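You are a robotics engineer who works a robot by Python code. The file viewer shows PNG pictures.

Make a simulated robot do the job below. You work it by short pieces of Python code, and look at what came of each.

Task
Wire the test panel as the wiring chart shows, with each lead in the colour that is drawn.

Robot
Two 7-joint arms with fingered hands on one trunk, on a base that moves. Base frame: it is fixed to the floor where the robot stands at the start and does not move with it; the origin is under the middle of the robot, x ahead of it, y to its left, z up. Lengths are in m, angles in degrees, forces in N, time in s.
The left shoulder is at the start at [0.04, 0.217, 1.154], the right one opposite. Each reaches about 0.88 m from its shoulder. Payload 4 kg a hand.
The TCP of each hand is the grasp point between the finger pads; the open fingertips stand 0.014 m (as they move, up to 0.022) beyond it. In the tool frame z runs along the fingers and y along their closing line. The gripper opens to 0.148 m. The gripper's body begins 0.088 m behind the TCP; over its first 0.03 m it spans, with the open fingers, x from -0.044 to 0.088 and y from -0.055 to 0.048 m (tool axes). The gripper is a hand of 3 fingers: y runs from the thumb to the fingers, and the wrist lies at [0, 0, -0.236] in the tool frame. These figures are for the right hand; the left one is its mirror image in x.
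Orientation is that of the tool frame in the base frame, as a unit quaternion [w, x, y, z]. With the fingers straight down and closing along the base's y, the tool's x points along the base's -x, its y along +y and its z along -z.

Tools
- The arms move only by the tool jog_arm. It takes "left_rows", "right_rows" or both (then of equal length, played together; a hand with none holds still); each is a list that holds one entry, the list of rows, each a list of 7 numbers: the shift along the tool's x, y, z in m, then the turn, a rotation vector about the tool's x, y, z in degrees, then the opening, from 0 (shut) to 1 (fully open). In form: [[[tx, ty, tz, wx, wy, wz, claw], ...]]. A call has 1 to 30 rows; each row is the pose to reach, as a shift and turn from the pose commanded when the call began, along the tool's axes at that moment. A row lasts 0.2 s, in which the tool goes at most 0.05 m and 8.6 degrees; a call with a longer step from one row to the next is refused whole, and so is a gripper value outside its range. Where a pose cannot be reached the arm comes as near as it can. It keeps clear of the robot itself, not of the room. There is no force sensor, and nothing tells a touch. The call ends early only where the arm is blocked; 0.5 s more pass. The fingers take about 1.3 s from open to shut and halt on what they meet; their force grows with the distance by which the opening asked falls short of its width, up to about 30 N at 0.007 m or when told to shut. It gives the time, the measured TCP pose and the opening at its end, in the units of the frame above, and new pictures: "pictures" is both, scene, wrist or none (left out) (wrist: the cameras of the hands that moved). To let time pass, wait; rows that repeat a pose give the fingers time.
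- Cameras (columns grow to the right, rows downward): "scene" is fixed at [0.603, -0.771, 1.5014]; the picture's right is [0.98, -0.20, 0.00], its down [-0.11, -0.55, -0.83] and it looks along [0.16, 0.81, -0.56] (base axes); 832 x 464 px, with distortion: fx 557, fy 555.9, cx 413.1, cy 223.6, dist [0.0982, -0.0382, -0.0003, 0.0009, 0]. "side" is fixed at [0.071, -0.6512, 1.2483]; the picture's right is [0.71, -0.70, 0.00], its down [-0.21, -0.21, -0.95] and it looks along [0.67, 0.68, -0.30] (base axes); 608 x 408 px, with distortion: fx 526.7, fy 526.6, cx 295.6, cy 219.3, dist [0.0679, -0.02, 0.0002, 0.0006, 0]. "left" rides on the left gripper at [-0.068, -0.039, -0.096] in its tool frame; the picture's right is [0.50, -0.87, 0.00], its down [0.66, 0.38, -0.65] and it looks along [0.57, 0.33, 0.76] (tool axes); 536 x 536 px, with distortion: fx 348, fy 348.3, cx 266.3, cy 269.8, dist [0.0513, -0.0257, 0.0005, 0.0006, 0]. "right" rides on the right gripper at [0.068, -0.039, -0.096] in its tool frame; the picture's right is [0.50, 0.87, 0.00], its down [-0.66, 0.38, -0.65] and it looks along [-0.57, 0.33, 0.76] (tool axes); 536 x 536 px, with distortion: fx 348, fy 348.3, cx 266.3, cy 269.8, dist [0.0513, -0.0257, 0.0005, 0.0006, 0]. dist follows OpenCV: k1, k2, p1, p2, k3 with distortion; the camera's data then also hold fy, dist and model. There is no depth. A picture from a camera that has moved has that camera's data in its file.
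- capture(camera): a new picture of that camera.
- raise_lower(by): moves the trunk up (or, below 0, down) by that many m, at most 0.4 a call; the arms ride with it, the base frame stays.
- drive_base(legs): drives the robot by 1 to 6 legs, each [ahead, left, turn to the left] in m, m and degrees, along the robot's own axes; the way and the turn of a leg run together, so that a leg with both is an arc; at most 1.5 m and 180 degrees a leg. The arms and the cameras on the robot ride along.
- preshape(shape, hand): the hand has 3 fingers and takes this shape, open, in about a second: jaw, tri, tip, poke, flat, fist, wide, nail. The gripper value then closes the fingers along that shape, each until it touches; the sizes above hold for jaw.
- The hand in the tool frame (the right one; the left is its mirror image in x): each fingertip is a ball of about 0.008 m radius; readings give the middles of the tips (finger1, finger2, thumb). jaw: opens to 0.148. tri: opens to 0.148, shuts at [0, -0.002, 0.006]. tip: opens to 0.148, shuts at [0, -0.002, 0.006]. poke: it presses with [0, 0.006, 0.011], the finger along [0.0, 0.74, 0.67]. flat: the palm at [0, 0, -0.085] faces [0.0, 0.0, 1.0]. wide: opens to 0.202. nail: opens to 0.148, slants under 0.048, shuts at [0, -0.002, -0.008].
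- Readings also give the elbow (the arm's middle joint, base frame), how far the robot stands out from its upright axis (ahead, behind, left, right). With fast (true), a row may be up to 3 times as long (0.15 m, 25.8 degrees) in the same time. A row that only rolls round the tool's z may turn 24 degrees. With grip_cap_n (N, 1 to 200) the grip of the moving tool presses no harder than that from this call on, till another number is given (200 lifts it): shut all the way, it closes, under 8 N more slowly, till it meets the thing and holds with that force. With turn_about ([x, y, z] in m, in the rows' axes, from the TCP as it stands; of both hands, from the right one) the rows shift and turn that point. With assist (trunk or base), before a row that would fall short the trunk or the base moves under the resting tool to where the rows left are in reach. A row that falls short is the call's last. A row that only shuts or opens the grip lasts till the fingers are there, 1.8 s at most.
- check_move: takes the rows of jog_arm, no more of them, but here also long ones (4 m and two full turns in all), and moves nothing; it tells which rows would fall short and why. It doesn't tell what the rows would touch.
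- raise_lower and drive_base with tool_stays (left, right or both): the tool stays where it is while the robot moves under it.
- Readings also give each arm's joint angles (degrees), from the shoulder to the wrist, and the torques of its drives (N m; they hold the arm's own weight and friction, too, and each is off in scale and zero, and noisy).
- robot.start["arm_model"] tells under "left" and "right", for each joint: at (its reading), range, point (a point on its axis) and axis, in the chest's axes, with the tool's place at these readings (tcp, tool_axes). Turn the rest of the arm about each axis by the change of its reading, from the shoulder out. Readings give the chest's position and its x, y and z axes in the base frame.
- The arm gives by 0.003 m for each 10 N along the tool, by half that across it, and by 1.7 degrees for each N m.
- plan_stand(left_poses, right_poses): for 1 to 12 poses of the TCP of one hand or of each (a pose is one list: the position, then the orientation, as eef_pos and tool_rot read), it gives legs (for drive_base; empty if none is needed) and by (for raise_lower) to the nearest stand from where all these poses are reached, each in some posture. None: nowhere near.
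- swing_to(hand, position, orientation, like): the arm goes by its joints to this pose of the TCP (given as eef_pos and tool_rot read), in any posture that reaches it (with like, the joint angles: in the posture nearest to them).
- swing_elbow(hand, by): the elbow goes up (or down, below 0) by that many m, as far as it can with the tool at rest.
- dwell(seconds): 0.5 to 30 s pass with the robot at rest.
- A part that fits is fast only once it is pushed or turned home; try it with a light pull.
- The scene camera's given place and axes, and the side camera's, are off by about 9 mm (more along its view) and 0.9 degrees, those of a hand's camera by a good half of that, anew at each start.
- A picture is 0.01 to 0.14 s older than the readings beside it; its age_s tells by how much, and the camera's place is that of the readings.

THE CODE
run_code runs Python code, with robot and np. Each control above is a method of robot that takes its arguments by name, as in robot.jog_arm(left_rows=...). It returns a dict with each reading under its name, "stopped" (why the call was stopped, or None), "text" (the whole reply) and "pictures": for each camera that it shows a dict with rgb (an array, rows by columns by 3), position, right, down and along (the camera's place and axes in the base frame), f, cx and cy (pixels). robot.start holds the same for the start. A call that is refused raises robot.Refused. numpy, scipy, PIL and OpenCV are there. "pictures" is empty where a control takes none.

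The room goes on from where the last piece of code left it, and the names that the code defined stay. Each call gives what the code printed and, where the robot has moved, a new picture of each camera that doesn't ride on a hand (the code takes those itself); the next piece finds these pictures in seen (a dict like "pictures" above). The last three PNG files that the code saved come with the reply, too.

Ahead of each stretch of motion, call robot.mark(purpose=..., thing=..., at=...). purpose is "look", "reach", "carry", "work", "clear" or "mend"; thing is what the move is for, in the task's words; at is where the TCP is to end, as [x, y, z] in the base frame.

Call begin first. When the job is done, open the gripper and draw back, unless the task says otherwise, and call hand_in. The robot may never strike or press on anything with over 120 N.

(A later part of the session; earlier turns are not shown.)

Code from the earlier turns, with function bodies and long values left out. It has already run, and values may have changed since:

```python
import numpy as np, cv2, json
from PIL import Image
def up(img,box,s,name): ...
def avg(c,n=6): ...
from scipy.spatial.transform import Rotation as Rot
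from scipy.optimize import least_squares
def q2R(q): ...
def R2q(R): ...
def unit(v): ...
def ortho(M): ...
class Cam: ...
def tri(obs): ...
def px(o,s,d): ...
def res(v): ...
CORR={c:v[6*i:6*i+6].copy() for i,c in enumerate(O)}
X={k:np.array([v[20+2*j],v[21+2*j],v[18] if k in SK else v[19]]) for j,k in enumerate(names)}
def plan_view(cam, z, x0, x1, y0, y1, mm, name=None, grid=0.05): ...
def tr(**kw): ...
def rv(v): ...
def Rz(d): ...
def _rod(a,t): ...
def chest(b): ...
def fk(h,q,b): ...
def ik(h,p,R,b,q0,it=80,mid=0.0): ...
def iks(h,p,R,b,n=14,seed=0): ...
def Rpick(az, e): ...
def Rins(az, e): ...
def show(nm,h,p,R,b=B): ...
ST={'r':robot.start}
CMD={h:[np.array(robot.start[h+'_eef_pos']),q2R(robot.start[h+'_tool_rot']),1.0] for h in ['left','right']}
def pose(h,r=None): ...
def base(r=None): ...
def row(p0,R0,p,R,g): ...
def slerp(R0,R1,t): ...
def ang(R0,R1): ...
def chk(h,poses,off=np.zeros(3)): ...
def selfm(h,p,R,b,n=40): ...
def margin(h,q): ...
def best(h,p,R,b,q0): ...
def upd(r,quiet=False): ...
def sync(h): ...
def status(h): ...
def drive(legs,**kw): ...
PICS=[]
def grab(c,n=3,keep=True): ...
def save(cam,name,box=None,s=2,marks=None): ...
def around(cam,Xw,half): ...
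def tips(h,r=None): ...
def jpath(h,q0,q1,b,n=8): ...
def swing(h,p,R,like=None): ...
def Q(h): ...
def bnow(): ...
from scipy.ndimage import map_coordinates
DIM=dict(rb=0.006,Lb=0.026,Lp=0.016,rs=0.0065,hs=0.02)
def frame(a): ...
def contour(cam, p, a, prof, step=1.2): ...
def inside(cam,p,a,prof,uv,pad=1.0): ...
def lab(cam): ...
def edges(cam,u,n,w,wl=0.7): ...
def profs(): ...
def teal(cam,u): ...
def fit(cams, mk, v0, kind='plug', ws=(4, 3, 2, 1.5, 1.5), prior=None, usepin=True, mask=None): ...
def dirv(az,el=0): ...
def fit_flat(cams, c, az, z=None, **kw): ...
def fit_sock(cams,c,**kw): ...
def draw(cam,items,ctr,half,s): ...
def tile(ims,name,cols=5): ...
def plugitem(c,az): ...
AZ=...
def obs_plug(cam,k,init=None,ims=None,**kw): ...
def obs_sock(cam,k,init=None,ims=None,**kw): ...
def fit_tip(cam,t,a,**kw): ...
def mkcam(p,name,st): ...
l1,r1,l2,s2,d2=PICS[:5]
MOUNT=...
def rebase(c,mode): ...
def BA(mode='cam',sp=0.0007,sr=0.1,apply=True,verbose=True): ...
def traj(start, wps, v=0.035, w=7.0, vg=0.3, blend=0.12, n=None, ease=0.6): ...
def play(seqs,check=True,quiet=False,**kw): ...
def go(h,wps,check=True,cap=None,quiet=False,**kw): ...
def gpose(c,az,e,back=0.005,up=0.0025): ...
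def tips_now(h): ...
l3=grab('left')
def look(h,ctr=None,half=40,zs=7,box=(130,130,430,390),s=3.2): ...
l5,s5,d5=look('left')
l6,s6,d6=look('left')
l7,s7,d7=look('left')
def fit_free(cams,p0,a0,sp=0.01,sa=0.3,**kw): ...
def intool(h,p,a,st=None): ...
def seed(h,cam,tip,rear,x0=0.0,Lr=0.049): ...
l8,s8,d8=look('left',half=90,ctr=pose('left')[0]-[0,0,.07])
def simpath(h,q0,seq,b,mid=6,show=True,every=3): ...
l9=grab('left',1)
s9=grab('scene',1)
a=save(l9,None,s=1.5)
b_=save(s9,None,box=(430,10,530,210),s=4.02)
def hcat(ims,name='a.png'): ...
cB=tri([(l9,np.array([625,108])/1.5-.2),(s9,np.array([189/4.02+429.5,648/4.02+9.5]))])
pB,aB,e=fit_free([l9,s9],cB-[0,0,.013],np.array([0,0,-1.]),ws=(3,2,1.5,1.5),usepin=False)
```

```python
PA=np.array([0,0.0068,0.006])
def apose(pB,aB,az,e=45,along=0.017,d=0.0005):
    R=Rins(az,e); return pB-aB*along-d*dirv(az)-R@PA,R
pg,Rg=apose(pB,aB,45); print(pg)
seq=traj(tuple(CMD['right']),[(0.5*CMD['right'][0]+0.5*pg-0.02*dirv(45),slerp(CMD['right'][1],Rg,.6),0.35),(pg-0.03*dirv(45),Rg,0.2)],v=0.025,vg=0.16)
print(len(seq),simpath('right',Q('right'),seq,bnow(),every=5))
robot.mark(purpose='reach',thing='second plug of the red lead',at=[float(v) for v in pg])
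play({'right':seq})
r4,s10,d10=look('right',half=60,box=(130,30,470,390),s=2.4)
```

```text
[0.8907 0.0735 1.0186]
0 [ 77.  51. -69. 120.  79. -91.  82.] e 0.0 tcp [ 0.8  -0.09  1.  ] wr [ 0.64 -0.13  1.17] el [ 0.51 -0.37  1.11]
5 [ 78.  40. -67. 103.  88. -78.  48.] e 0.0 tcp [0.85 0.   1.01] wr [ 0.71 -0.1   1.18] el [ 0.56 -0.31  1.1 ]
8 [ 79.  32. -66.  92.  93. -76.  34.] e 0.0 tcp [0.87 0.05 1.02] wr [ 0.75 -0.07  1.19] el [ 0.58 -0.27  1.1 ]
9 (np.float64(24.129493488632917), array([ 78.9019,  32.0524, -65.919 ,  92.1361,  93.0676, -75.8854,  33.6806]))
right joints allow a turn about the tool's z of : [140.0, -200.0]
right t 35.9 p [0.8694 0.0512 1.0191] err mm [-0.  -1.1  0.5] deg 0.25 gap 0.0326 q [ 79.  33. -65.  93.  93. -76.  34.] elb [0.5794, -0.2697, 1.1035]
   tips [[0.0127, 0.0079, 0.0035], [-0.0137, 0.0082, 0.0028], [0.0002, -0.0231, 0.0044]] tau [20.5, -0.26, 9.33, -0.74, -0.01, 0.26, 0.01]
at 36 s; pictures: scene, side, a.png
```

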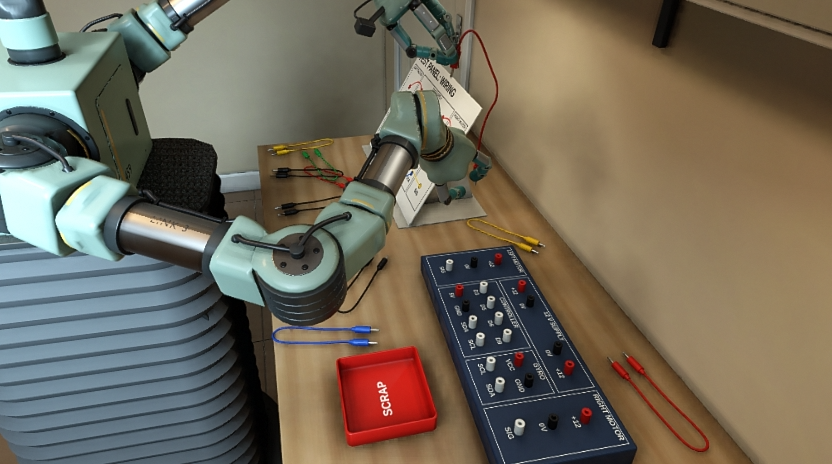

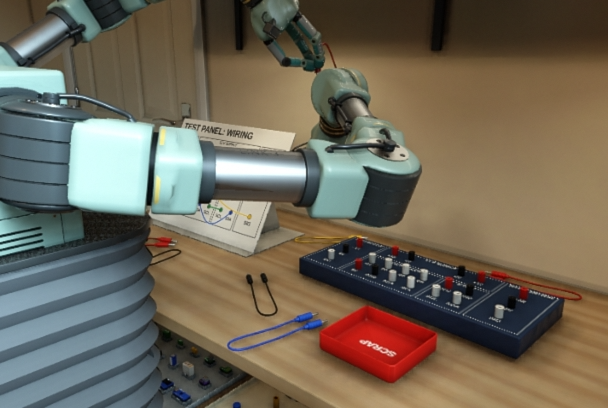

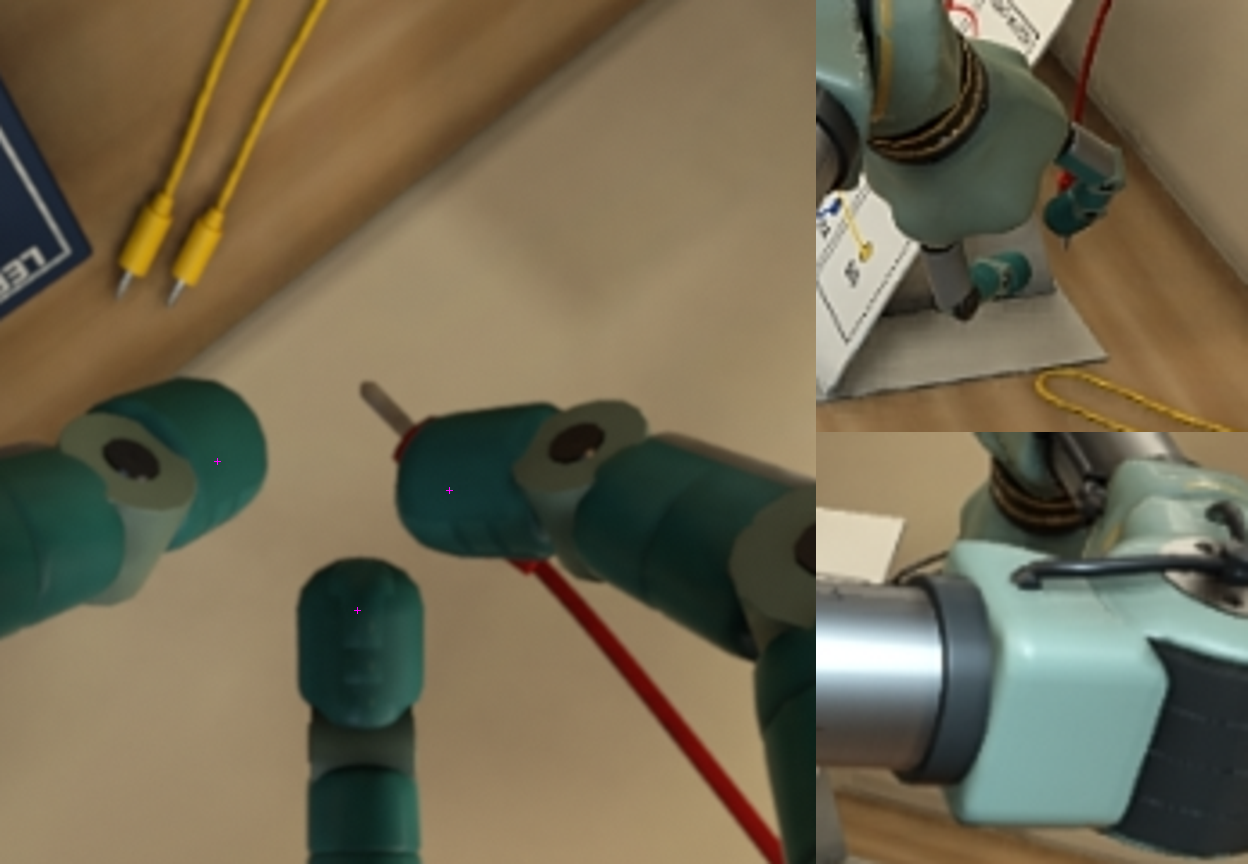

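```python
print(tips_now('right'), CMD['right'][2])
r4=grab('right'); l10=grab('left')
hcat([save(r4,None,s=1.6,marks=[pB,pB+aB*.016]),save(l10,None,box=(300,0,536,236),s=3.6,marks=[pB,pB+aB*.016]+list(tips('right')))])
print(ST['r']['text'])
```

```text
[[ 0.0143  0.0081  0.0032]
 [-0.014   0.0081  0.0032]
 [ 0.0001 -0.0232  0.0045]] 0.2
t: 35.9
left_eef_pos: [0.8294, 0.0702, 1.2291]
left_tool_rot: [0.301, 0.771, 0.522, 0.205]
left_finger_gap: 0.0022
left_shape: jaw
left_fingertips: [[-0.009, 0.0044, 0.0063], [0.0094, 0.0018, 0.0056], [-0.0002, -0.0024, 0.0041]]
left_joint angles: [121.0, 11.8, -89.0, 81.8, -120.2, 87.9, -152.9]
left_joint torques: [11.9, 1.91, 7.75, -2.55, -0.62, -0.44, 0.1]
left_elbow: [0.5724, 0.3805, 1.3414]
right_eef_pos: [0.8694, 0.0512, 1.0191]
right_tool_rot: [0.145, 0.354, 0.853, 0.355]
right_finger_gap: 0.0326
right_shape: jaw
right_fingertips: [[0.0127, 0.0079, 0.0035], [-0.0137, 0.0082, 0.0028], [0.0002, -0.0231, 0.0044]]
right_joint angles: [79.2, 32.8, -65.4, 93.4, 93.4, -76.5, 34.5]
right_joint torques: [20.5, -0.26, 9.33, -0.74, -0.01, 0.26, 0.01]
right_elbow: [0.5794, -0.2697, 1.1035]
right joints allow a turn about the tool's z of: [140.0, -200.0]
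trunk travel left (down, up): [-0.321, 0.185]
robot x, y, heading: [0.2195, 0.1212, 0.4]
stands out: [0.687, 0.276, 0.323, 0.47]
chest position: [0.2251, 0.1176, 1.1508]
chest axes: [[1.0, 0.0018, -0.005], [-0.0018, 1.0, 0.0008], [0.005, -0.0008, 1.0]]
at 36 s; pictures: scene, side, a.png
```

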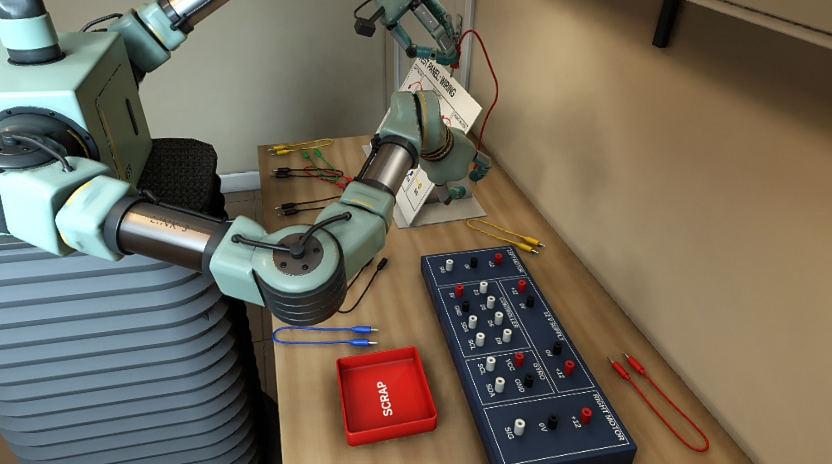

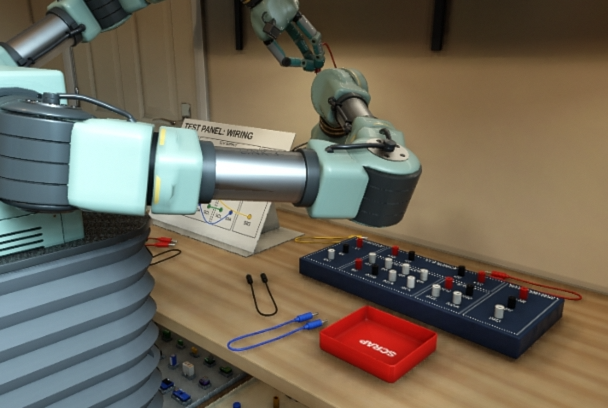

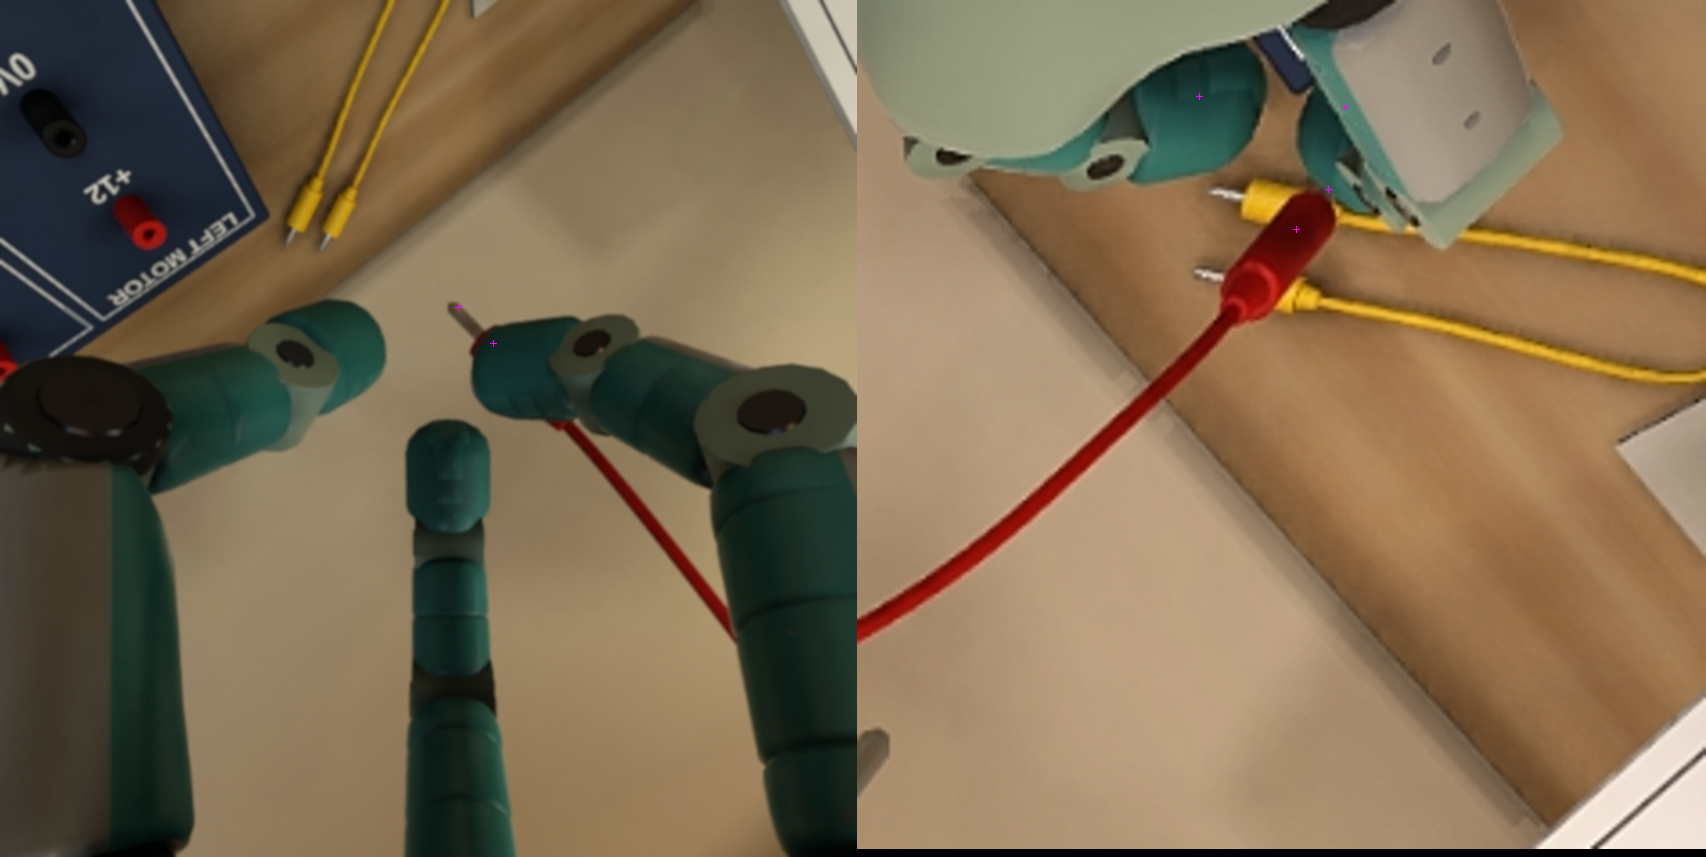

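```python
pB2,aB2,e=fit_free([l10,r4,s9],pB,aB,sp=0.002,sa=0.05,ws=(3,2,1.5,1.5)); print(pB2,aB2,e)
pg,Rg=apose(pB2,aB2,45)
go('right',[(pg-0.024*dirv(45),Rg,0.26),(pg,Rg,0.26)],v=0.009,vg=0.06)
r5,s10,d10=look('right',half=40)
print(intool('right',pB2,aB2), tips_now('right'))
```

```text
[0.8988 0.0801 1.0015] [ 0.1366 -0.0211 -0.9904] 0.28542659660142
right joints allow a turn about the tool's z of : [140.0, -200.0]
right t 37.4 p [0.8902 0.0738 1.0178] err mm [0.5 0.1 0. ] deg 0.34 gap 0.0383 q [ 80.  28. -66.  87.  93. -76.  32.] elb [0.5922, -0.2464, 1.1041]
   tips [[0.0237, 0.0139, 0.0059], [-0.0226, 0.0133, 0.0059], [-0.0002, -0.0264, 0.0058]] tau [19.33, -0.62, 9.06, -0.39, -0.14, 0.44, 0.08]
(array([-0.0017, -0.004 ,  0.019 ]), array([-0.1171, -0.6413,  0.7583])) [[ 0.0241  0.014   0.0066]
 [-0.0226  0.013   0.0056]
 [ 0.     -0.0275  0.0061]]
at 37 s; pictures: scene, side, a.png
```

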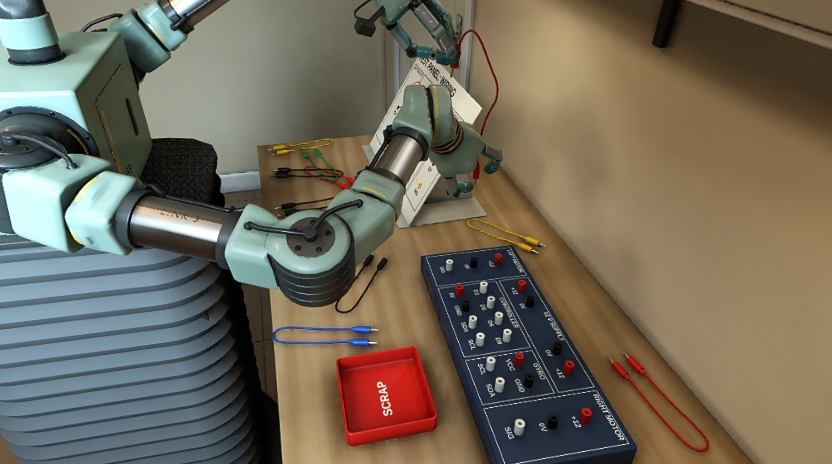

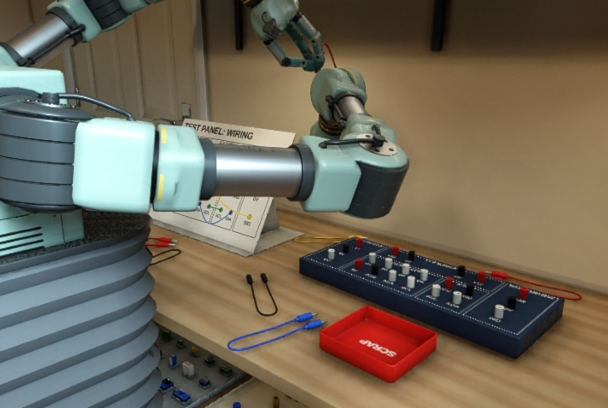

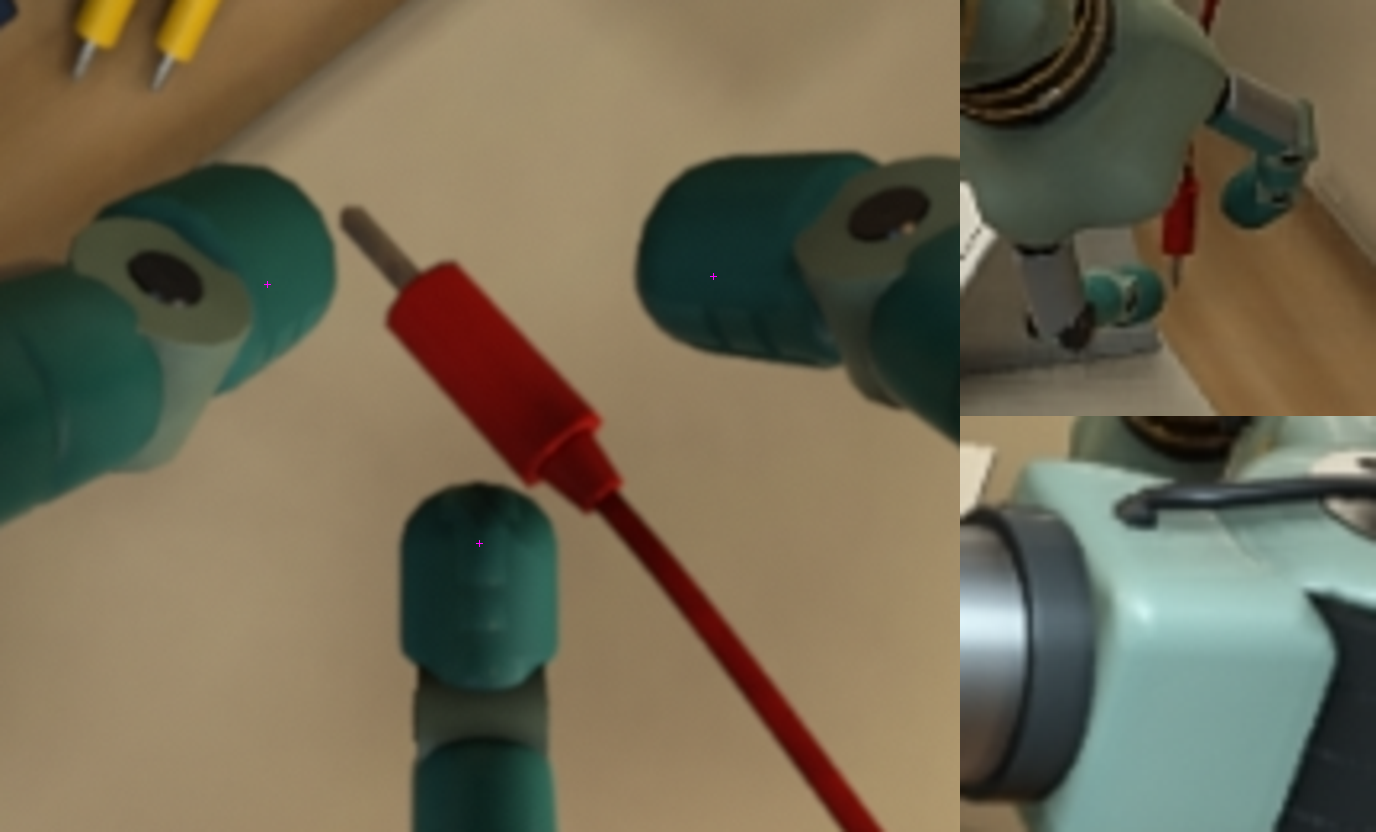

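```python
l11=grab('left')
p0,a0=seed('right',r5,np.array([347,210])/3.2+129.5,np.array([604,495])/3.2+129.5); print(intool('right',p0,a0))
p1,a1,e=fit_free([r5],p0,a0,sp=0.004,sa=0.1,ws=(4,3,2,1.5,1.5)); print('right only',intool('right',p1,a1),e)
pB3,aB3,e=fit_free([r5,l11,s10],p1,a1,sp=0.004,sa=0.1,ws=(4,3,2,1.5,1.5)); print(pB3,aB3,e,intool('right',pB3,aB3))
hcat([draw(r5,[('plug',pB3,aB3)],pB3-aB3*.006,70,3),draw(l11,[('plug',pB3,aB3)],pB3,30,7),draw(s10,[('plug',pB3,aB3)],pB3,21,10)])
```

```text
(array([-0.0008, -0.0073,  0.0191]), array([-0.0326, -0.6751,  0.737 ]))
right only (array([-0.005 , -0.0051,  0.0259]), array([ 0.0202, -0.7382,  0.6742])) 0.11266781702246297
[0.9043 0.0808 0.9957] [-0.0526 -0.0147 -0.9985] 0.12389611989541273 (array([-0.0051, -0.005 ,  0.0261]), array([ 0.0211, -0.7391,  0.6732]))
at 37 s; pictures: a.png
```

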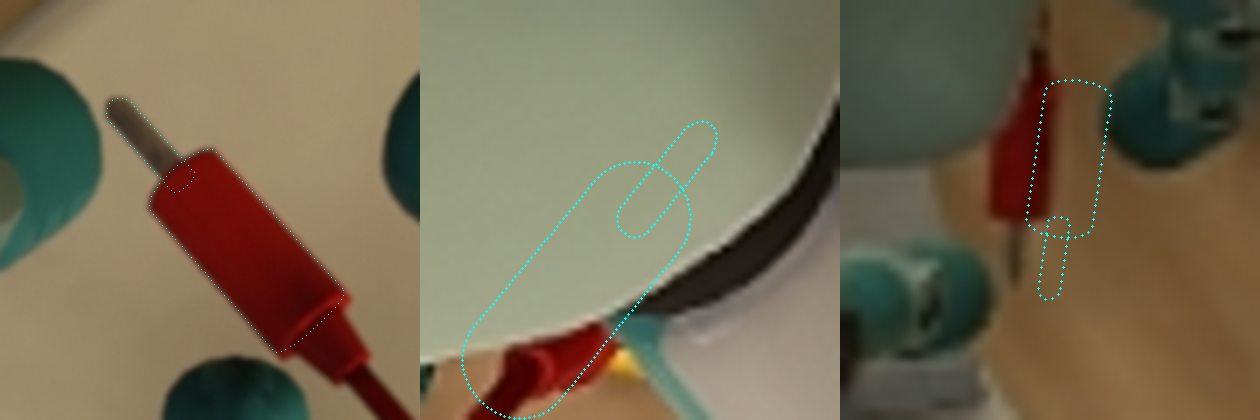

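```python
p,R,g=CMD['right']; p2=p+[0,0,-0.0015]-0.001*R[:,0]
play({'right':[(p2,R,0.18),(p2,R,0.11),(p2,R,0.05),(p2,R,0.02),(p2,R,0.02)]},check=False,grip_cap_n=15)
r6,s11,d11=look('right',half=40); print(tips_now('right'))
```

```text
right joints allow a turn about the tool's z of : [140.0, -200.0]
right t 39.3 p [0.8907 0.0729 1.0168] err mm [ 0.3 -0.1  0.5] deg 0.34 gap 0.0176 q [ 80.  28. -66.  87.  93. -76.  32.] elb [0.5904, -0.2431, 1.1031]
   tips [[0.0113, 0.0045, 0.0024], [-0.0104, 0.0035, 0.0026], [-0.0001, -0.0096, 0.0033]] tau [20.34, 0.2, 9.24, -0.43, -0.08, 0.3, 0.08]
[[ 0.0109  0.0038  0.0028]
 [-0.011   0.0043  0.0033]
 [-0.0004 -0.0103  0.0028]]
at 39 s; pictures: scene, side, a.png
```

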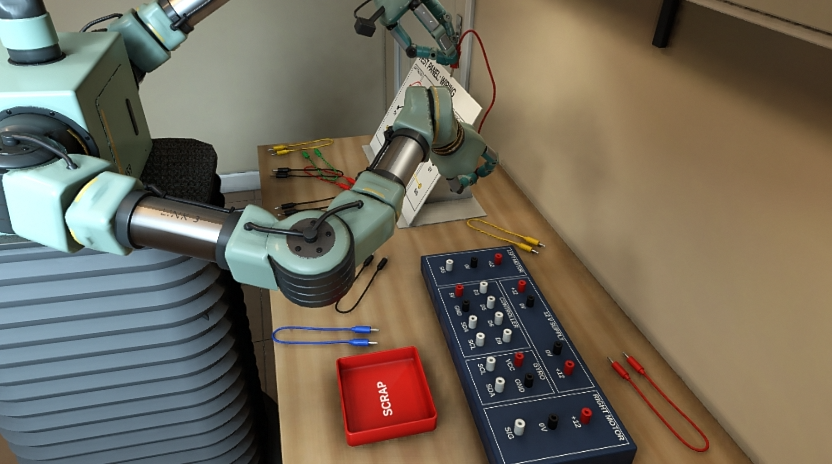

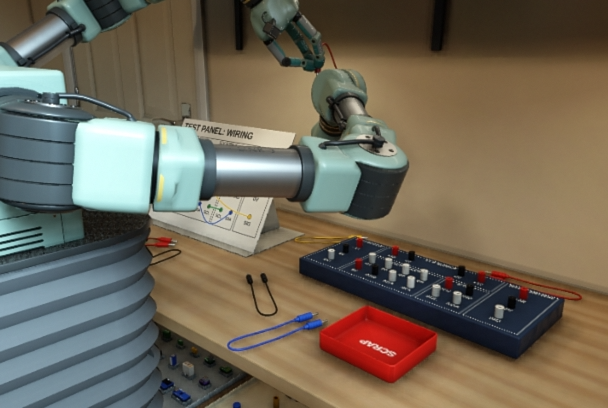

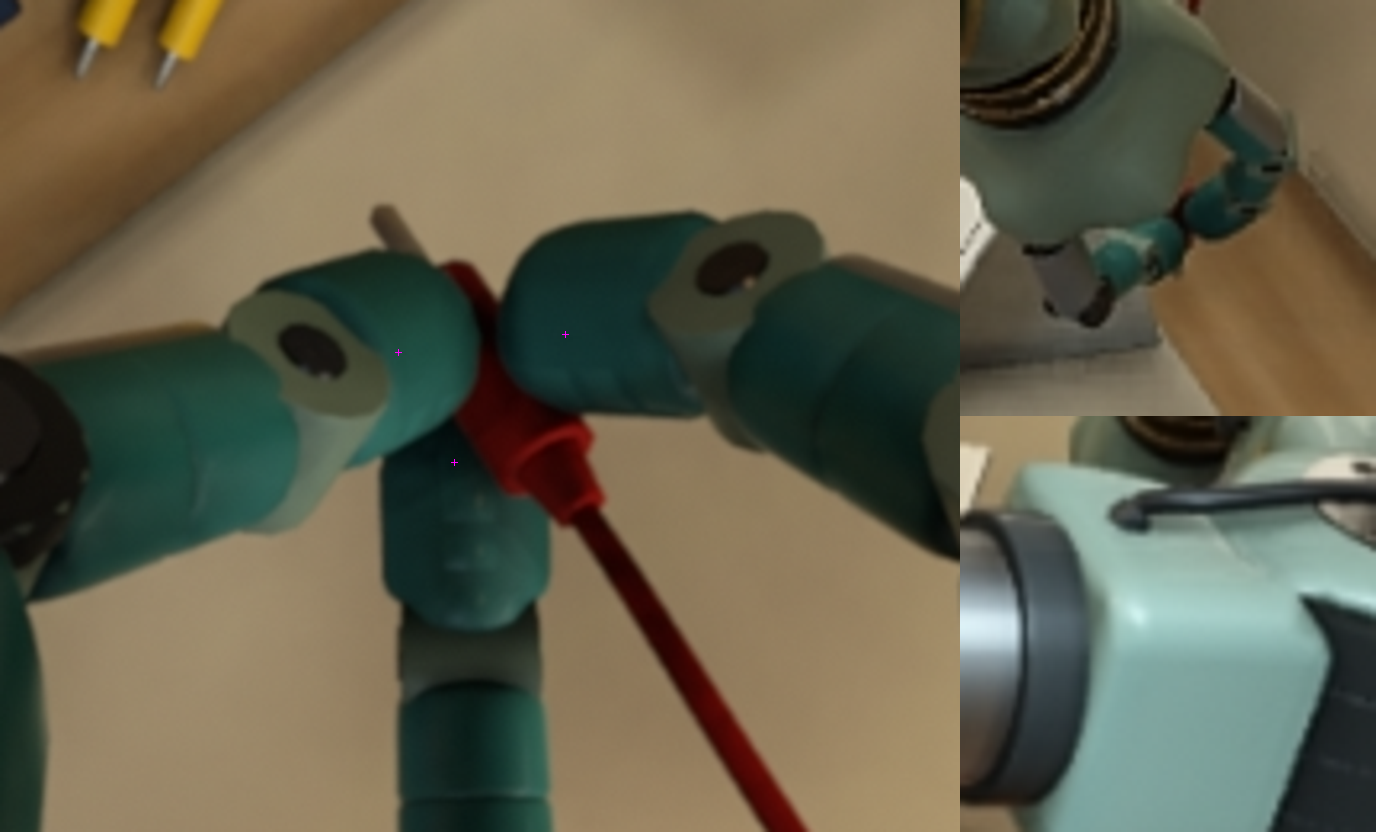

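```python
p0,a0=seed('right',r6,np.array([379,207])/3.2+129.5,np.array([585,513])/3.2+129.5); print(intool('right',p0,a0))
p1,a1,e=fit_free([r6],p0,a0,sp=0.0007,sa=0.03,ws=(3,2,1.5,1.5)); print('right only',intool('right',p1,a1),e)
l12=grab('left'); s12=grab('scene',6); d12=grab('side',6)
p0,a0=seed('left',l12,np.array([568,235])/3.2+129.5,np.array([333,553])/3.2+129.5); print(intool('left',p0,a0))
p2,a2,e=fit_free([l12],p0,a0,sp=0.004,sa=0.1,ws=(3,2,1.5,1.5)); print('left only',intool('left',p2,a2),e)
p3,a3,e=fit_free([l12,s12,d12],p0,a0,sp=0.004,sa=0.1,ws=(3,2,1.5,1.5)); print('left all',intool('left',p3,a3),e)
tile([draw(r6,[('plug',p1,a1)],p1-a1*.006,70,3),draw(s12,[('plug',p1,a1)],p1,21,10),draw(l12,[('plug',p3,a3)],p3-a3*.006,70,3),draw(s12,[('plug',p3,a3)],p3,21,10),draw(d12,[('plug',p3,a3)],p3,21,10)],'a.png',3)
```

```text
(array([ 0.0003, -0.0046,  0.0175]), array([ 0.0127, -0.5458,  0.8378]))
right only (array([-0.0015, -0.0039,  0.0199]), array([ 0.014 , -0.5568,  0.8305])) 0.17713997666266412
(array([-0.0014, -0.0062,  0.0168]), array([-0.0539, -0.6762,  0.7348]))
left only (array([ 0.0012, -0.0042,  0.0197]), array([-0.1948, -0.786 ,  0.5867])) 0.10277854447857719
left all (array([ 0.0003, -0.0046,  0.018 ]), array([-0.1867, -0.7823,  0.5943])) 0.1332906125036299
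at 39 s; pictures: a.png
```

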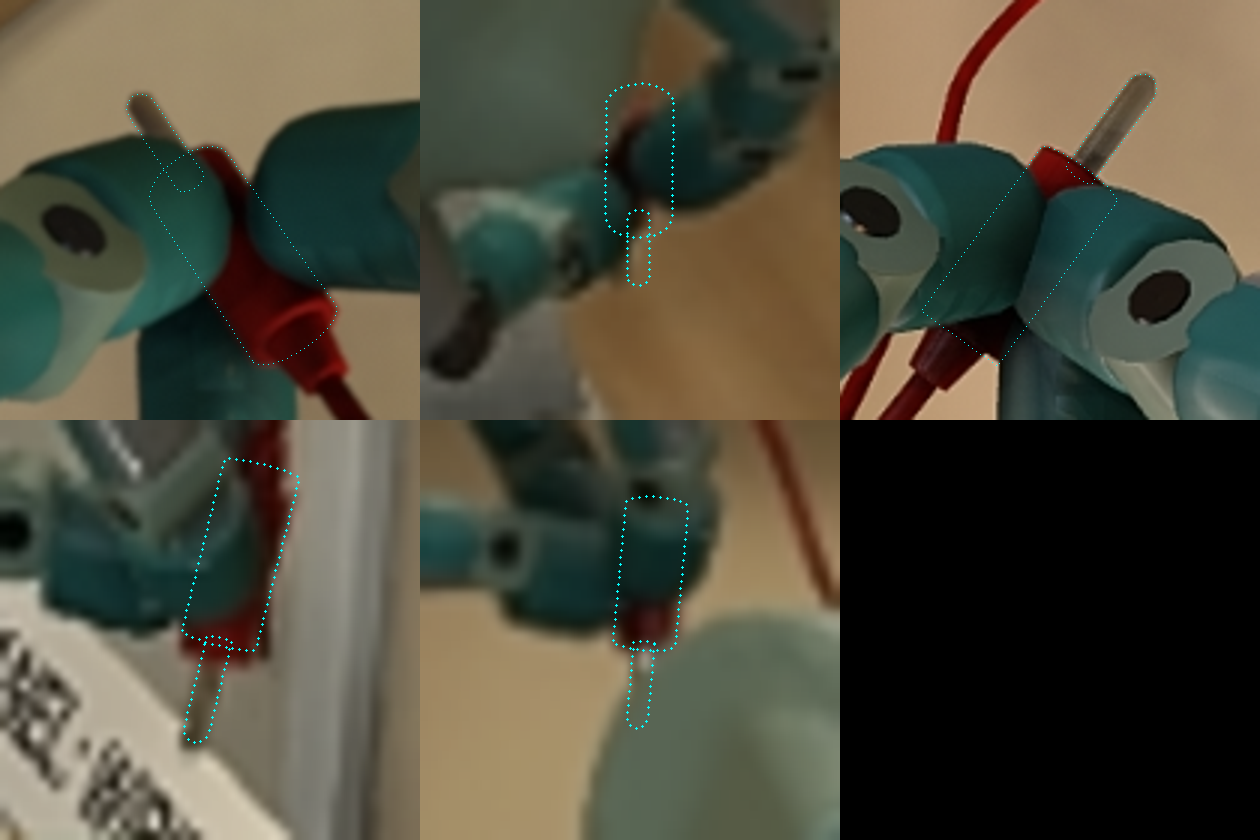

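```python
lib=r'''
DIM.update(rp=0.002,Lr=0.007,r1=0.0045,r2=0.003)
def profs():
    D=DIM; rp=D['rp']
    return dict(body=[(0,D['rb']),(-D['Lb'],D['rb'])],pin=[(0,rp),(D['Lp']-rp,rp),(D['Lp']-.5*rp,.85*rp),(D['Lp']-.15*rp,.5*rp),(D['Lp'],.1*rp)],
      rel=[(-D['Lb'],D['r1']),(-D['Lb']-D['Lr'],D['r2'])],sock=[(0,D['rs']),(-D['hs'],D['rs'])],
      cab=[(-D['Lb']-D['Lr'],.0018),(-D['Lb']-D['Lr']-.004,.0018)],
      tip=[(-.012,.0098),(.002,.0098),(.005,.0085),(.007,.006),(.008,.003)])
def samp(cam,u):
    Lb=lab(cam); return np.stack([map_coordinates(Lb[...,k],[u[...,1],u[...,0]],order=1,mode='nearest') for k in range(3)],-1)
def iscol(v,col):
    L,a,b=v[...,0],v[...,1],v[...,2]; C=np.hypot(a,b); hh=np.degrees(np.arctan2(b,a))
    if col=='red': return (C>12)&(hh>10)&(hh<52)
    if col=='yellow': return (C>25)&(hh>65)&(hh<105)&(C>0.7*L)
    if col=='green': return (C>12)&(hh>120)&(hh<160)
    if col=='blue': return (C>18)&(hh<-50)&(hh>-100)
    if col=='black': return (C<6)&(L<22)
def isteal(v):
    C=np.hypot(v[...,1],v[...,2]); hh=np.degrees(np.arctan2(v[...,2],v[...,1]))%360
    return (v[...,1]<-4)&(hh>160)&(hh<235)
def plug_edges(cam,p,a,w,col,mask=None):
    Pf=profs(); out=[]; sc=cam.fx/np.linalg.norm(cam.p-p)
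    for part in ['body','pin','rel']:
        L,u,n=contour(cam,p,a,Pf[part],step=1.0 if sc<1200 else 1.5); keep=np.ones(len(u),bool)
        if part=='body': keep&=~inside(cam,p,a,Pf['pin'][:2],u,.7)&~inside(cam,p,a,Pf['rel'],u,.7)
        if part=='pin': keep&=(L[:,2]>0.001)&~(inside(cam,p,a,Pf['body'],u,.7))
        if part=='rel': keep&=~inside(cam,p,a,Pf['body'],u,.7)&~inside(cam,p,a,Pf['cab'],u,.7)
        ww=w if part!='pin' else min(w,max(1.0,0.0014*sc))
        if not keep.any(): continue
        L,u,n=L[keep],u[keep],n[keep]; e,wt=edges(cam,u,n,ww); di=min(2.5,max(1.0,0.0015*sc))
        vin=samp(cam,e-n*di)
        if part=='pin': ok=~isteal(vin)&(~iscol(vin,col) if col!='black' else True)
        else:
            ok=iscol(vin,col)&iscol(samp(cam,e-n*di*1.8),col)
            if col!='black': ok&=~iscol(samp(cam,e+n*di*1.3),col)
            wt=wt*np.where(isteal(samp(cam,e+n*di)),0.35,1)
        if mask is not None: ok&=mask(cam,part,L,u)
        ok&=wt>0
        if ok.any(): out.append((part,L[ok],e[ok],n[ok],wt[ok]*(0.6 if part!='body' else 1)))
    return out
def fit_dims(cams,cs,col):
    keys=['rb','Lb','Lp','rp','Lr','r1','r2']; res=[]
    for cam,(c,az) in zip(cams,cs):
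        D0=dict(DIM); x=np.r_[(c+dirv(az)*DIM['Lb']/2)[:2],az/1e3,[DIM[k] for k in keys]]
        for it in range(5):
            DIM.update(zip(keys,x[3:])); p=np.r_[x[:2],c[2]]; a=dirv(x[2]*1e3); ed=plug_edges(cam,p,a,2,col); d0=dict(DIM)
            def rs(y):
                d=dict(zip(keys,y[3:])); p=np.r_[y[:2],c[2]]; F=frame(dirv(y[2]*1e3)); r=[]
                for part,L,e,n,wt in ed:
                    L=L.copy()
                    if part=='body': L[:,:2]*=d['rb']/d0['rb']; L[:,2]*=d['Lb']/d0['Lb']
                    if part=='pin': L[:,:2]*=d['rp']/d0['rp']; L[:,2]+=d['Lp']-d0['Lp']
                    if part=='rel':
                        f=(-L[:,2]-d0['Lb'])/d0['Lr']; L[:,:2]*=((d['r1']*(1-f)+d['r2']*f)/(d0['r1']*(1-f)+d0['r2']*f))[:,None]; L[:,2]=-d['Lb']-f*d['Lr']
                    r.append(np.sum((cam.proj(p+L@F.T)-e)*n,1)*wt)
                r.append((y[3:]-[D0[k] for k in keys])/0.004); return np.concatenate(r)
            x=least_squares(rs,x,loss='cauchy',f_scale=.5,x_scale=1e-3).x
        print(cam.id,dict(zip(keys,(x[3:]*1e3).round(2).tolist()))); DIM.update(D0)
'''
exec(lib); open('lib13.py','w').write(lib)
cams=[];cs=[]
for cam,k in [(l2,'R2a'),(l2,'R2b'),(l3,'R2a')]:
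    c,az,e=fit_flat([cam],X[k],-143); cams.append(cam); cs.append((c,az))
c,az,e=fit_flat([l5],np.array([0.6273,0.2619,0.806])-0.013*dirv(-145),-145,ws=(6,4,3,2,1.5)); cams.append(l5); cs.append((c,az))
fit_dims(cams,cs,'red')
cams=[];cs=[]
for cam,k in [(l3,'K2a'),(l3,'K2b'),(l1,'K1a')]:
    c,az,e=fit_flat([cam],X[k],AZ[k]); cams.append(cam); cs.append((c,az))
fit_dims(cams,cs,'black')
```

```text
2 {'rb': 5.87, 'Lb': 26.03, 'Lp': 15.65, 'rp': 0.95, 'Lr': 6.81, 'r1': 4.17, 'r2': 2.91}
2 {'rb': 5.8, 'Lb': 26.13, 'Lp': 15.58, 'rp': 0.97, 'Lr': 6.43, 'r1': 4.11, 'r2': 2.97}
11 {'rb': 5.92, 'Lb': 25.3, 'Lp': 16.06, 'rp': 0.96, 'Lr': 7.74, 'r1': 4.35, 'r2': 2.89}
15 {'rb': 5.93, 'Lb': 26.07, 'Lp': 15.88, 'rp': 0.95, 'Lr': 6.89, 'r1': 4.15, 'r2': 2.93}
11 {'rb': 5.85, 'Lb': 26.28, 'Lp': 16.2, 'rp': 0.89, 'Lr': 6.83, 'r1': 4.17, 'r2': 2.95}
11 {'rb': 5.85, 'Lb': 26.25, 'Lp': 16.0, 'rp': 0.89, 'Lr': 6.76, 'r1': 4.19, 'r2': 2.96}
0 {'rb': 5.88, 'Lb': 25.53, 'Lp': 15.97, 'rp': 1.08, 'Lr': 6.88, 'r1': 4.37, 'r2': 3.09}
at 39 s; pictures: none, as the robot has not moved
```

```python
lib=r'''
DIM.update(rb=0.00595,Lb=0.026,Lp=0.016,rp=0.002,Lr=0.0069,r1=0.0042,r2=0.003)
def edges_outer(cam,u,n,w):
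    t=np.arange(-w-0.75,w+0.76,0.25); v=samp(cam,u[:,None]+t[None,:,None]*n[:,None])*[.8,1,1]
    g=np.linalg.norm(v[:,6:]-v[:,:-6],axis=-1); tt=t[3:-3]; e=u.copy(); wt=np.zeros(len(u))
    for i in range(len(u)):
        gi=g[i]; th=max(3.5,0.25*gi.max()); ks=[k for k in range(1,len(tt)-1) if gi[k]>=gi[k-1] and gi[k]>gi[k+1] and gi[k]>th]
        if ks:
            k=ks[-1]; a,b,c=gi[k-1:k+2]; e[i]=u[i]+(tt[k]+0.125*(a-c)/min(a-2*b+c,-1e-6))*n[i]; wt[i]=np.clip((b-2)/8,0,1)
    return e,wt
_src=open('lib13.py').read(); _src=_src[_src.index('def plug_edges'):_src.index('def fit_dims')].replace("e,wt=edges(cam,u,n,ww)","e,wt=(edges_outer if part=='pin' and sc>1200 else edges)(cam,u,n,ww)")
exec(_src)
def ctool(cam):
    # tool frame carried by this hand picture
    c=CORR[cam.name]; Rm=MOUNT[cam.name][1]@rv(c[3:]); pm=MOUNT[cam.name][0]+MOUNT[cam.name][1]@c[:3]
    R=cam.R@Rm.T; return cam.p-R@pm,R
def fitp(cams,p0,a0,col,ws=(3,2,1.5,1.5),sp=0.005,sa=0.15,pinch=None,shift=0.0012,mask=None,verbose=False):
    F=frame(a0); nc=len(cams); v=np.zeros(5+3*nc)
    mk=lambda v:(p0+v[:3]*1e-3,unit(a0+F[:,0]*v[3]*.02+F[:,1]*v[4]*.02))
    off=lambda v,i:(cams[i].R[:,:2]@v[5+3*i:7+3*i])*1e-3
    for w in ws:
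        p,a1=mk(v); F1=frame(a1); ed=[plug_edges(c,p+off(v,i),a1,w if c.name in MOUNT else min(w,2),col,mask) for i,c in enumerate(cams)]
        def rs(v):
            p,a=mk(v); M=rv(np.cross(a1,a))@F1; r=[]
            for i,c in enumerate(cams):
                for part,L,e,n,wt in ed[i]:
                    x=(np.sum((c.proj(p+off(v,i)+L@M.T)-e)*n,1)+v[7+3*i])*wt/0.5
                    r.append(np.sign(x)*np.sqrt(np.log1p(x*x)))
                r.append(v[5+3*i:7+3*i]*1e-3/(shift if i else 1e-5)); r.append([v[7+3*i]/0.3])
            r+=[v[:3]*1e-3/sp,v[3:5]*.02/sa]
            if pinch is not None:
                q,xd,s=pinch; r.append([((p+a*((q-p)@a))-q)@xd/s])
            return np.concatenate(r)
        s=least_squares(rs,v); v=s.x
    sd=np.sqrt(np.diag(np.linalg.inv(s.jac.T@s.jac)))
    if verbose: print('  n',[sum(len(x[1]) for x in e) for e in ed],'sd mm',sd[:3].round(2),'deg',(sd[3:5]*1.15).round(1),'nuis',v[5:].round(2))
    return (*mk(v),[off(v,i) for i in range(nc)])
def pinchprior(h,cam,s=0.0007):
    t,R=ctool(cam); f=np.array(cam.st[h+'_fingertips']); m=(f[0]+f[1])/2; m[0]*=0.5; return (t+R@m,R[:,0],s)
def inc(cam,p,a): t,R=ctool(cam); return R.T@(p-t),R.T@a
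def outc(cam,pt,at): t,R=ctool(cam); return t+R@pt,R@at
def hand_spheres(h,p,R,g=0.0):
    s=1 if h=='right' else -1; r=0.01+0.072*g
    L=[(0,0,-.11,.05),(0,0,-.15,.04),(0,0,-.19,.04),(0,0,-.24,.06),(s*.072,-.041,-.105,.025),(s*.05,-.03,-.11,.015)]
    for d in [(.866,.5),(-.866,.5),(0,-1)]:
        for rr,z,q in [(.038,-.085,.012),(.04+.2*g*.072,-.06,.011),(.043+.35*g*.072,-.037,.012),(.034+.55*g*.072,-.022,.01),(r+.012*(1-g),-.008,.01),(r,.005,.009)]: L.append((d[0]*rr,d[1]*rr,z,q))
    L=np.array(L); return np.c_[p+L[:,:3]@R.T,L[:,3]]
def sdist(A,B): return (np.linalg.norm(A[:,None,:3]-B[None,:,:3],axis=-1)-A[:,None,3]-B[None,:,3]).min()
def los(S,camp,t):
    d=unit(t-camp); v=S[:,:3]-camp; al=np.clip(v@d,0,np.linalg.norm(t-camp)); return (np.linalg.norm(v-al[:,None]*d,axis=1)-S[:,3]).min()
def Rfor(at,az):
    # orientation that points the held plug straight down, the fingers heading along az
    at=unit(at); f=unit(np.array([0,0,1.])-at*at[2]); A=np.array([f,np.cross(at,f),at]).T
    d=dirv(az); dn=np.array([0,0,-1.]); return np.array([d,np.cross(dn,d),dn]).T@A.T
'''
exec(lib); open('lib14.py','w').write(lib)
p0,a0=seed('left',l12,np.array([568,235])/3.2+129.5,np.array([333,553])/3.2+129.5)
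for cams in ([l12],[l12,s12],[l12,s12,d12]):
    p3,a3,of=fitp(cams,p0,a0,'red',pinch=pinchprior('left',l12),verbose=True); print(inc(l12,p3,a3))
HA=inc(l12,p3,a3)
p0,a0=seed('right',r6,np.array([379,207])/3.2+129.5,np.array([585,513])/3.2+129.5)
p1,a1,_=fitp([r6],p0,a0,'red',pinch=pinchprior('right',r6),verbose=True); HB=inc(r6,p1,a1); print(HB)
tile([draw(r6,[('plug',p1,a1)],p1-a1*.006,70,3),draw(l12,[('plug',p3,a3)],p3-a3*.006,70,3),draw(s12,[('plug',p3+of[1],a3)],p3,21,10),draw(d12,[('plug',p3+of[2],a3)],p3,21,10)],'a.png',4)
for c in PICS:
    if c.name in MOUNT and c.st is not None:
        t,R=pose(c.name,c.st); print(c.id,c.name,((c.p0-t-R@MOUNT[c.name][0])*1e3).round(1),np.degrees(Rot.from_matrix(c.R0@(R@MOUNT[c.name][1]).T).as_rotvec()).round(2))
```

```text
n [89] sd mm [0.62 0.15 0.3 ] deg [1.  0.3] nuis [ 0.    0.   -0.29]
(array([-0.002 , -0.0052,  0.0198]), array([-0.1895, -0.7911,  0.5816]))
  n [89, 44] sd mm [0.58 0.14 0.28] deg [0.7 0.2] nuis [-0.    0.   -0.31 -1.08  1.56 -0.03]
(array([-0.0021, -0.0053,  0.0196]), array([-0.1835, -0.7868,  0.5893]))
  n [90, 43, 17] sd mm [0.52 0.13 0.25] deg [0.7 0.2] nuis [-0.    0.   -0.33 -0.96  1.54 -0.02 -0.39 -0.86 -0.15]
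(array([-0.0022, -0.0053,  0.0195]), array([-0.1842, -0.7872,  0.5886]))
  n [98] sd mm [0.69 0.17 0.28] deg [0.7 0.2] nuis [-0.    0.   -0.41]
(array([ 0.0004, -0.0041,  0.017 ]), array([ 0.0095, -0.5448,  0.8385]))
0 left [-1.1  1.3 -1.7] [-0.07 -0.02  0.12]
1 right [ 0.7 -0.6 -0.6] [ 0.07 -0.05 -0.06]
2 left [1.4 1.3 0.9] [0.07 0.04 0.05]
7 right [-0.2  1.  -1.6] [-0.04 -0.09  0.02]
8 left [1.1 1.7 0.9] [ 0.03 -0.17 -0.03]
11 left [1.1 1.7 0.9] [ 0.03 -0.17 -0.03]
12 left [0.4 1.1 0.6] [-0.02 -0.03  0.01]
15 left [0.4 1.5 0. ] [-0.07 -0.04  0.05]
18 left [0.4 1.7 0.5] [ 0.08 -0.07  0.16]
21 left [1.8 2.1 1.8] [ 0.06 -0.    0.03]
24 left [ 1.3  2.  -0.2] [0.02 0.01 0.02]
27 right [-0.4  2.3  0.7] [-0.18  0.07 -0.05]
28 left [-0.4  2.7  0.9] [-0.02 -0.06  0.06]
31 right [ 0.4 -0.7  0.3] [-0.09  0.03 -0.04]
32 left [-0.5  2.7  0.9] [-0.03 -0.06  0.06]
34 right [ 0.  -0.3 -1. ] [-0.06  0.06 -0.06]
37 right [ 0.  -0.3 -1. ] [-0.06  0.06 -0.06]
38 left [0.7 2.5 1. ] [ 0.06 -0.11 -0.06]
39 right [ 0.5 -0.5 -2.6] [-0.05 -0.02  0.08]
42 left [0.7 2.5 1. ] [ 0.05 -0.1  -0.05]
43 right [ 0.3 -0.3 -1.4] [ 0.05 -0.17 -0.04]
46 left [0.7 2.5 1. ] [ 0.04 -0.1  -0.05]
at 39 s; pictures: a.png
```

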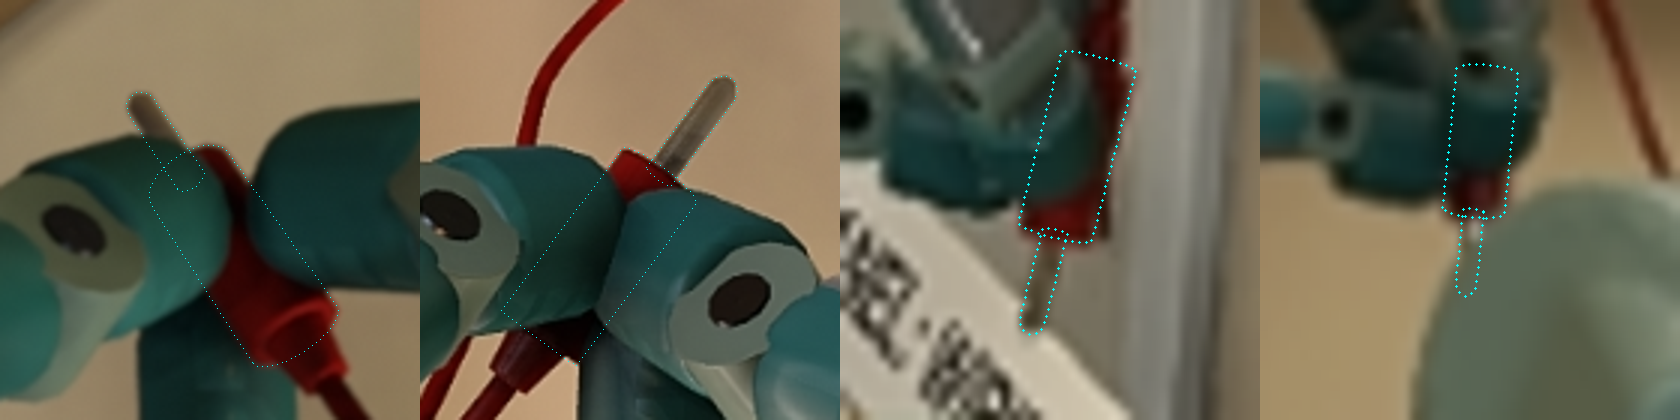

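```python
ims=[]
for cam,tip,rear in [(l5,(562,293),(315,568)),(l6,(570,261),(328,556)),(l7,(566,246),(333,553)),(l8,(568,245),(333,553)),(l9,(568,235),(333,553)),(l12,(568,235),(333,553))]:
    p0,a0=seed('left',cam,np.array(tip)/3.2+129.5,np.array(rear)/3.2+129.5)
    p,a,of=fitp([cam],p0,a0,'red',pinch=pinchprior('left',cam) if cam is not l5 else None,sp=0.01); print(cam.id,p,a,inc(cam,p,a))
    ims.append(draw(cam,[('plug',p,a)],p-a*.008,62,4))
tile(ims,'a.png',3)
```

```text
15 [0.6278 0.2615 0.8059] [-0.8063 -0.5915 -0.0081] (array([ 0.0046, -0.0008,  0.0224]), array([ 0.0123, -0.7266,  0.687 ]))
18 [0.6285 0.2574 0.8063] [-0.7862 -0.6177 -0.018 ] (array([ 0.0007, -0.0043,  0.0209]), array([-0.019 , -0.7183,  0.6955]))
21 [0.6306 0.2562 0.8273] [-0.7454 -0.6666  0.0019] (array([-0.0004, -0.0045,  0.0212]), array([-0.0837, -0.731 ,  0.6772]))
24 [0.6472 0.2672 0.9666] [-0.7303 -0.6826  0.0279] (array([-0.0012, -0.0049,  0.0203]), array([-0.1056, -0.7465,  0.657 ]))
32 [0.8383 0.0662 1.2121] [-0.2423 -0.1056 -0.9644] (array([-0.002 , -0.0052,  0.0198]), array([-0.1895, -0.7914,  0.5811]))
46 [0.8388 0.0675 1.2122] [-0.2418 -0.1043 -0.9647] (array([-0.002 , -0.0052,  0.0198]), array([-0.1897, -0.7913,  0.5812]))
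at 39 s; pictures: a.png
```

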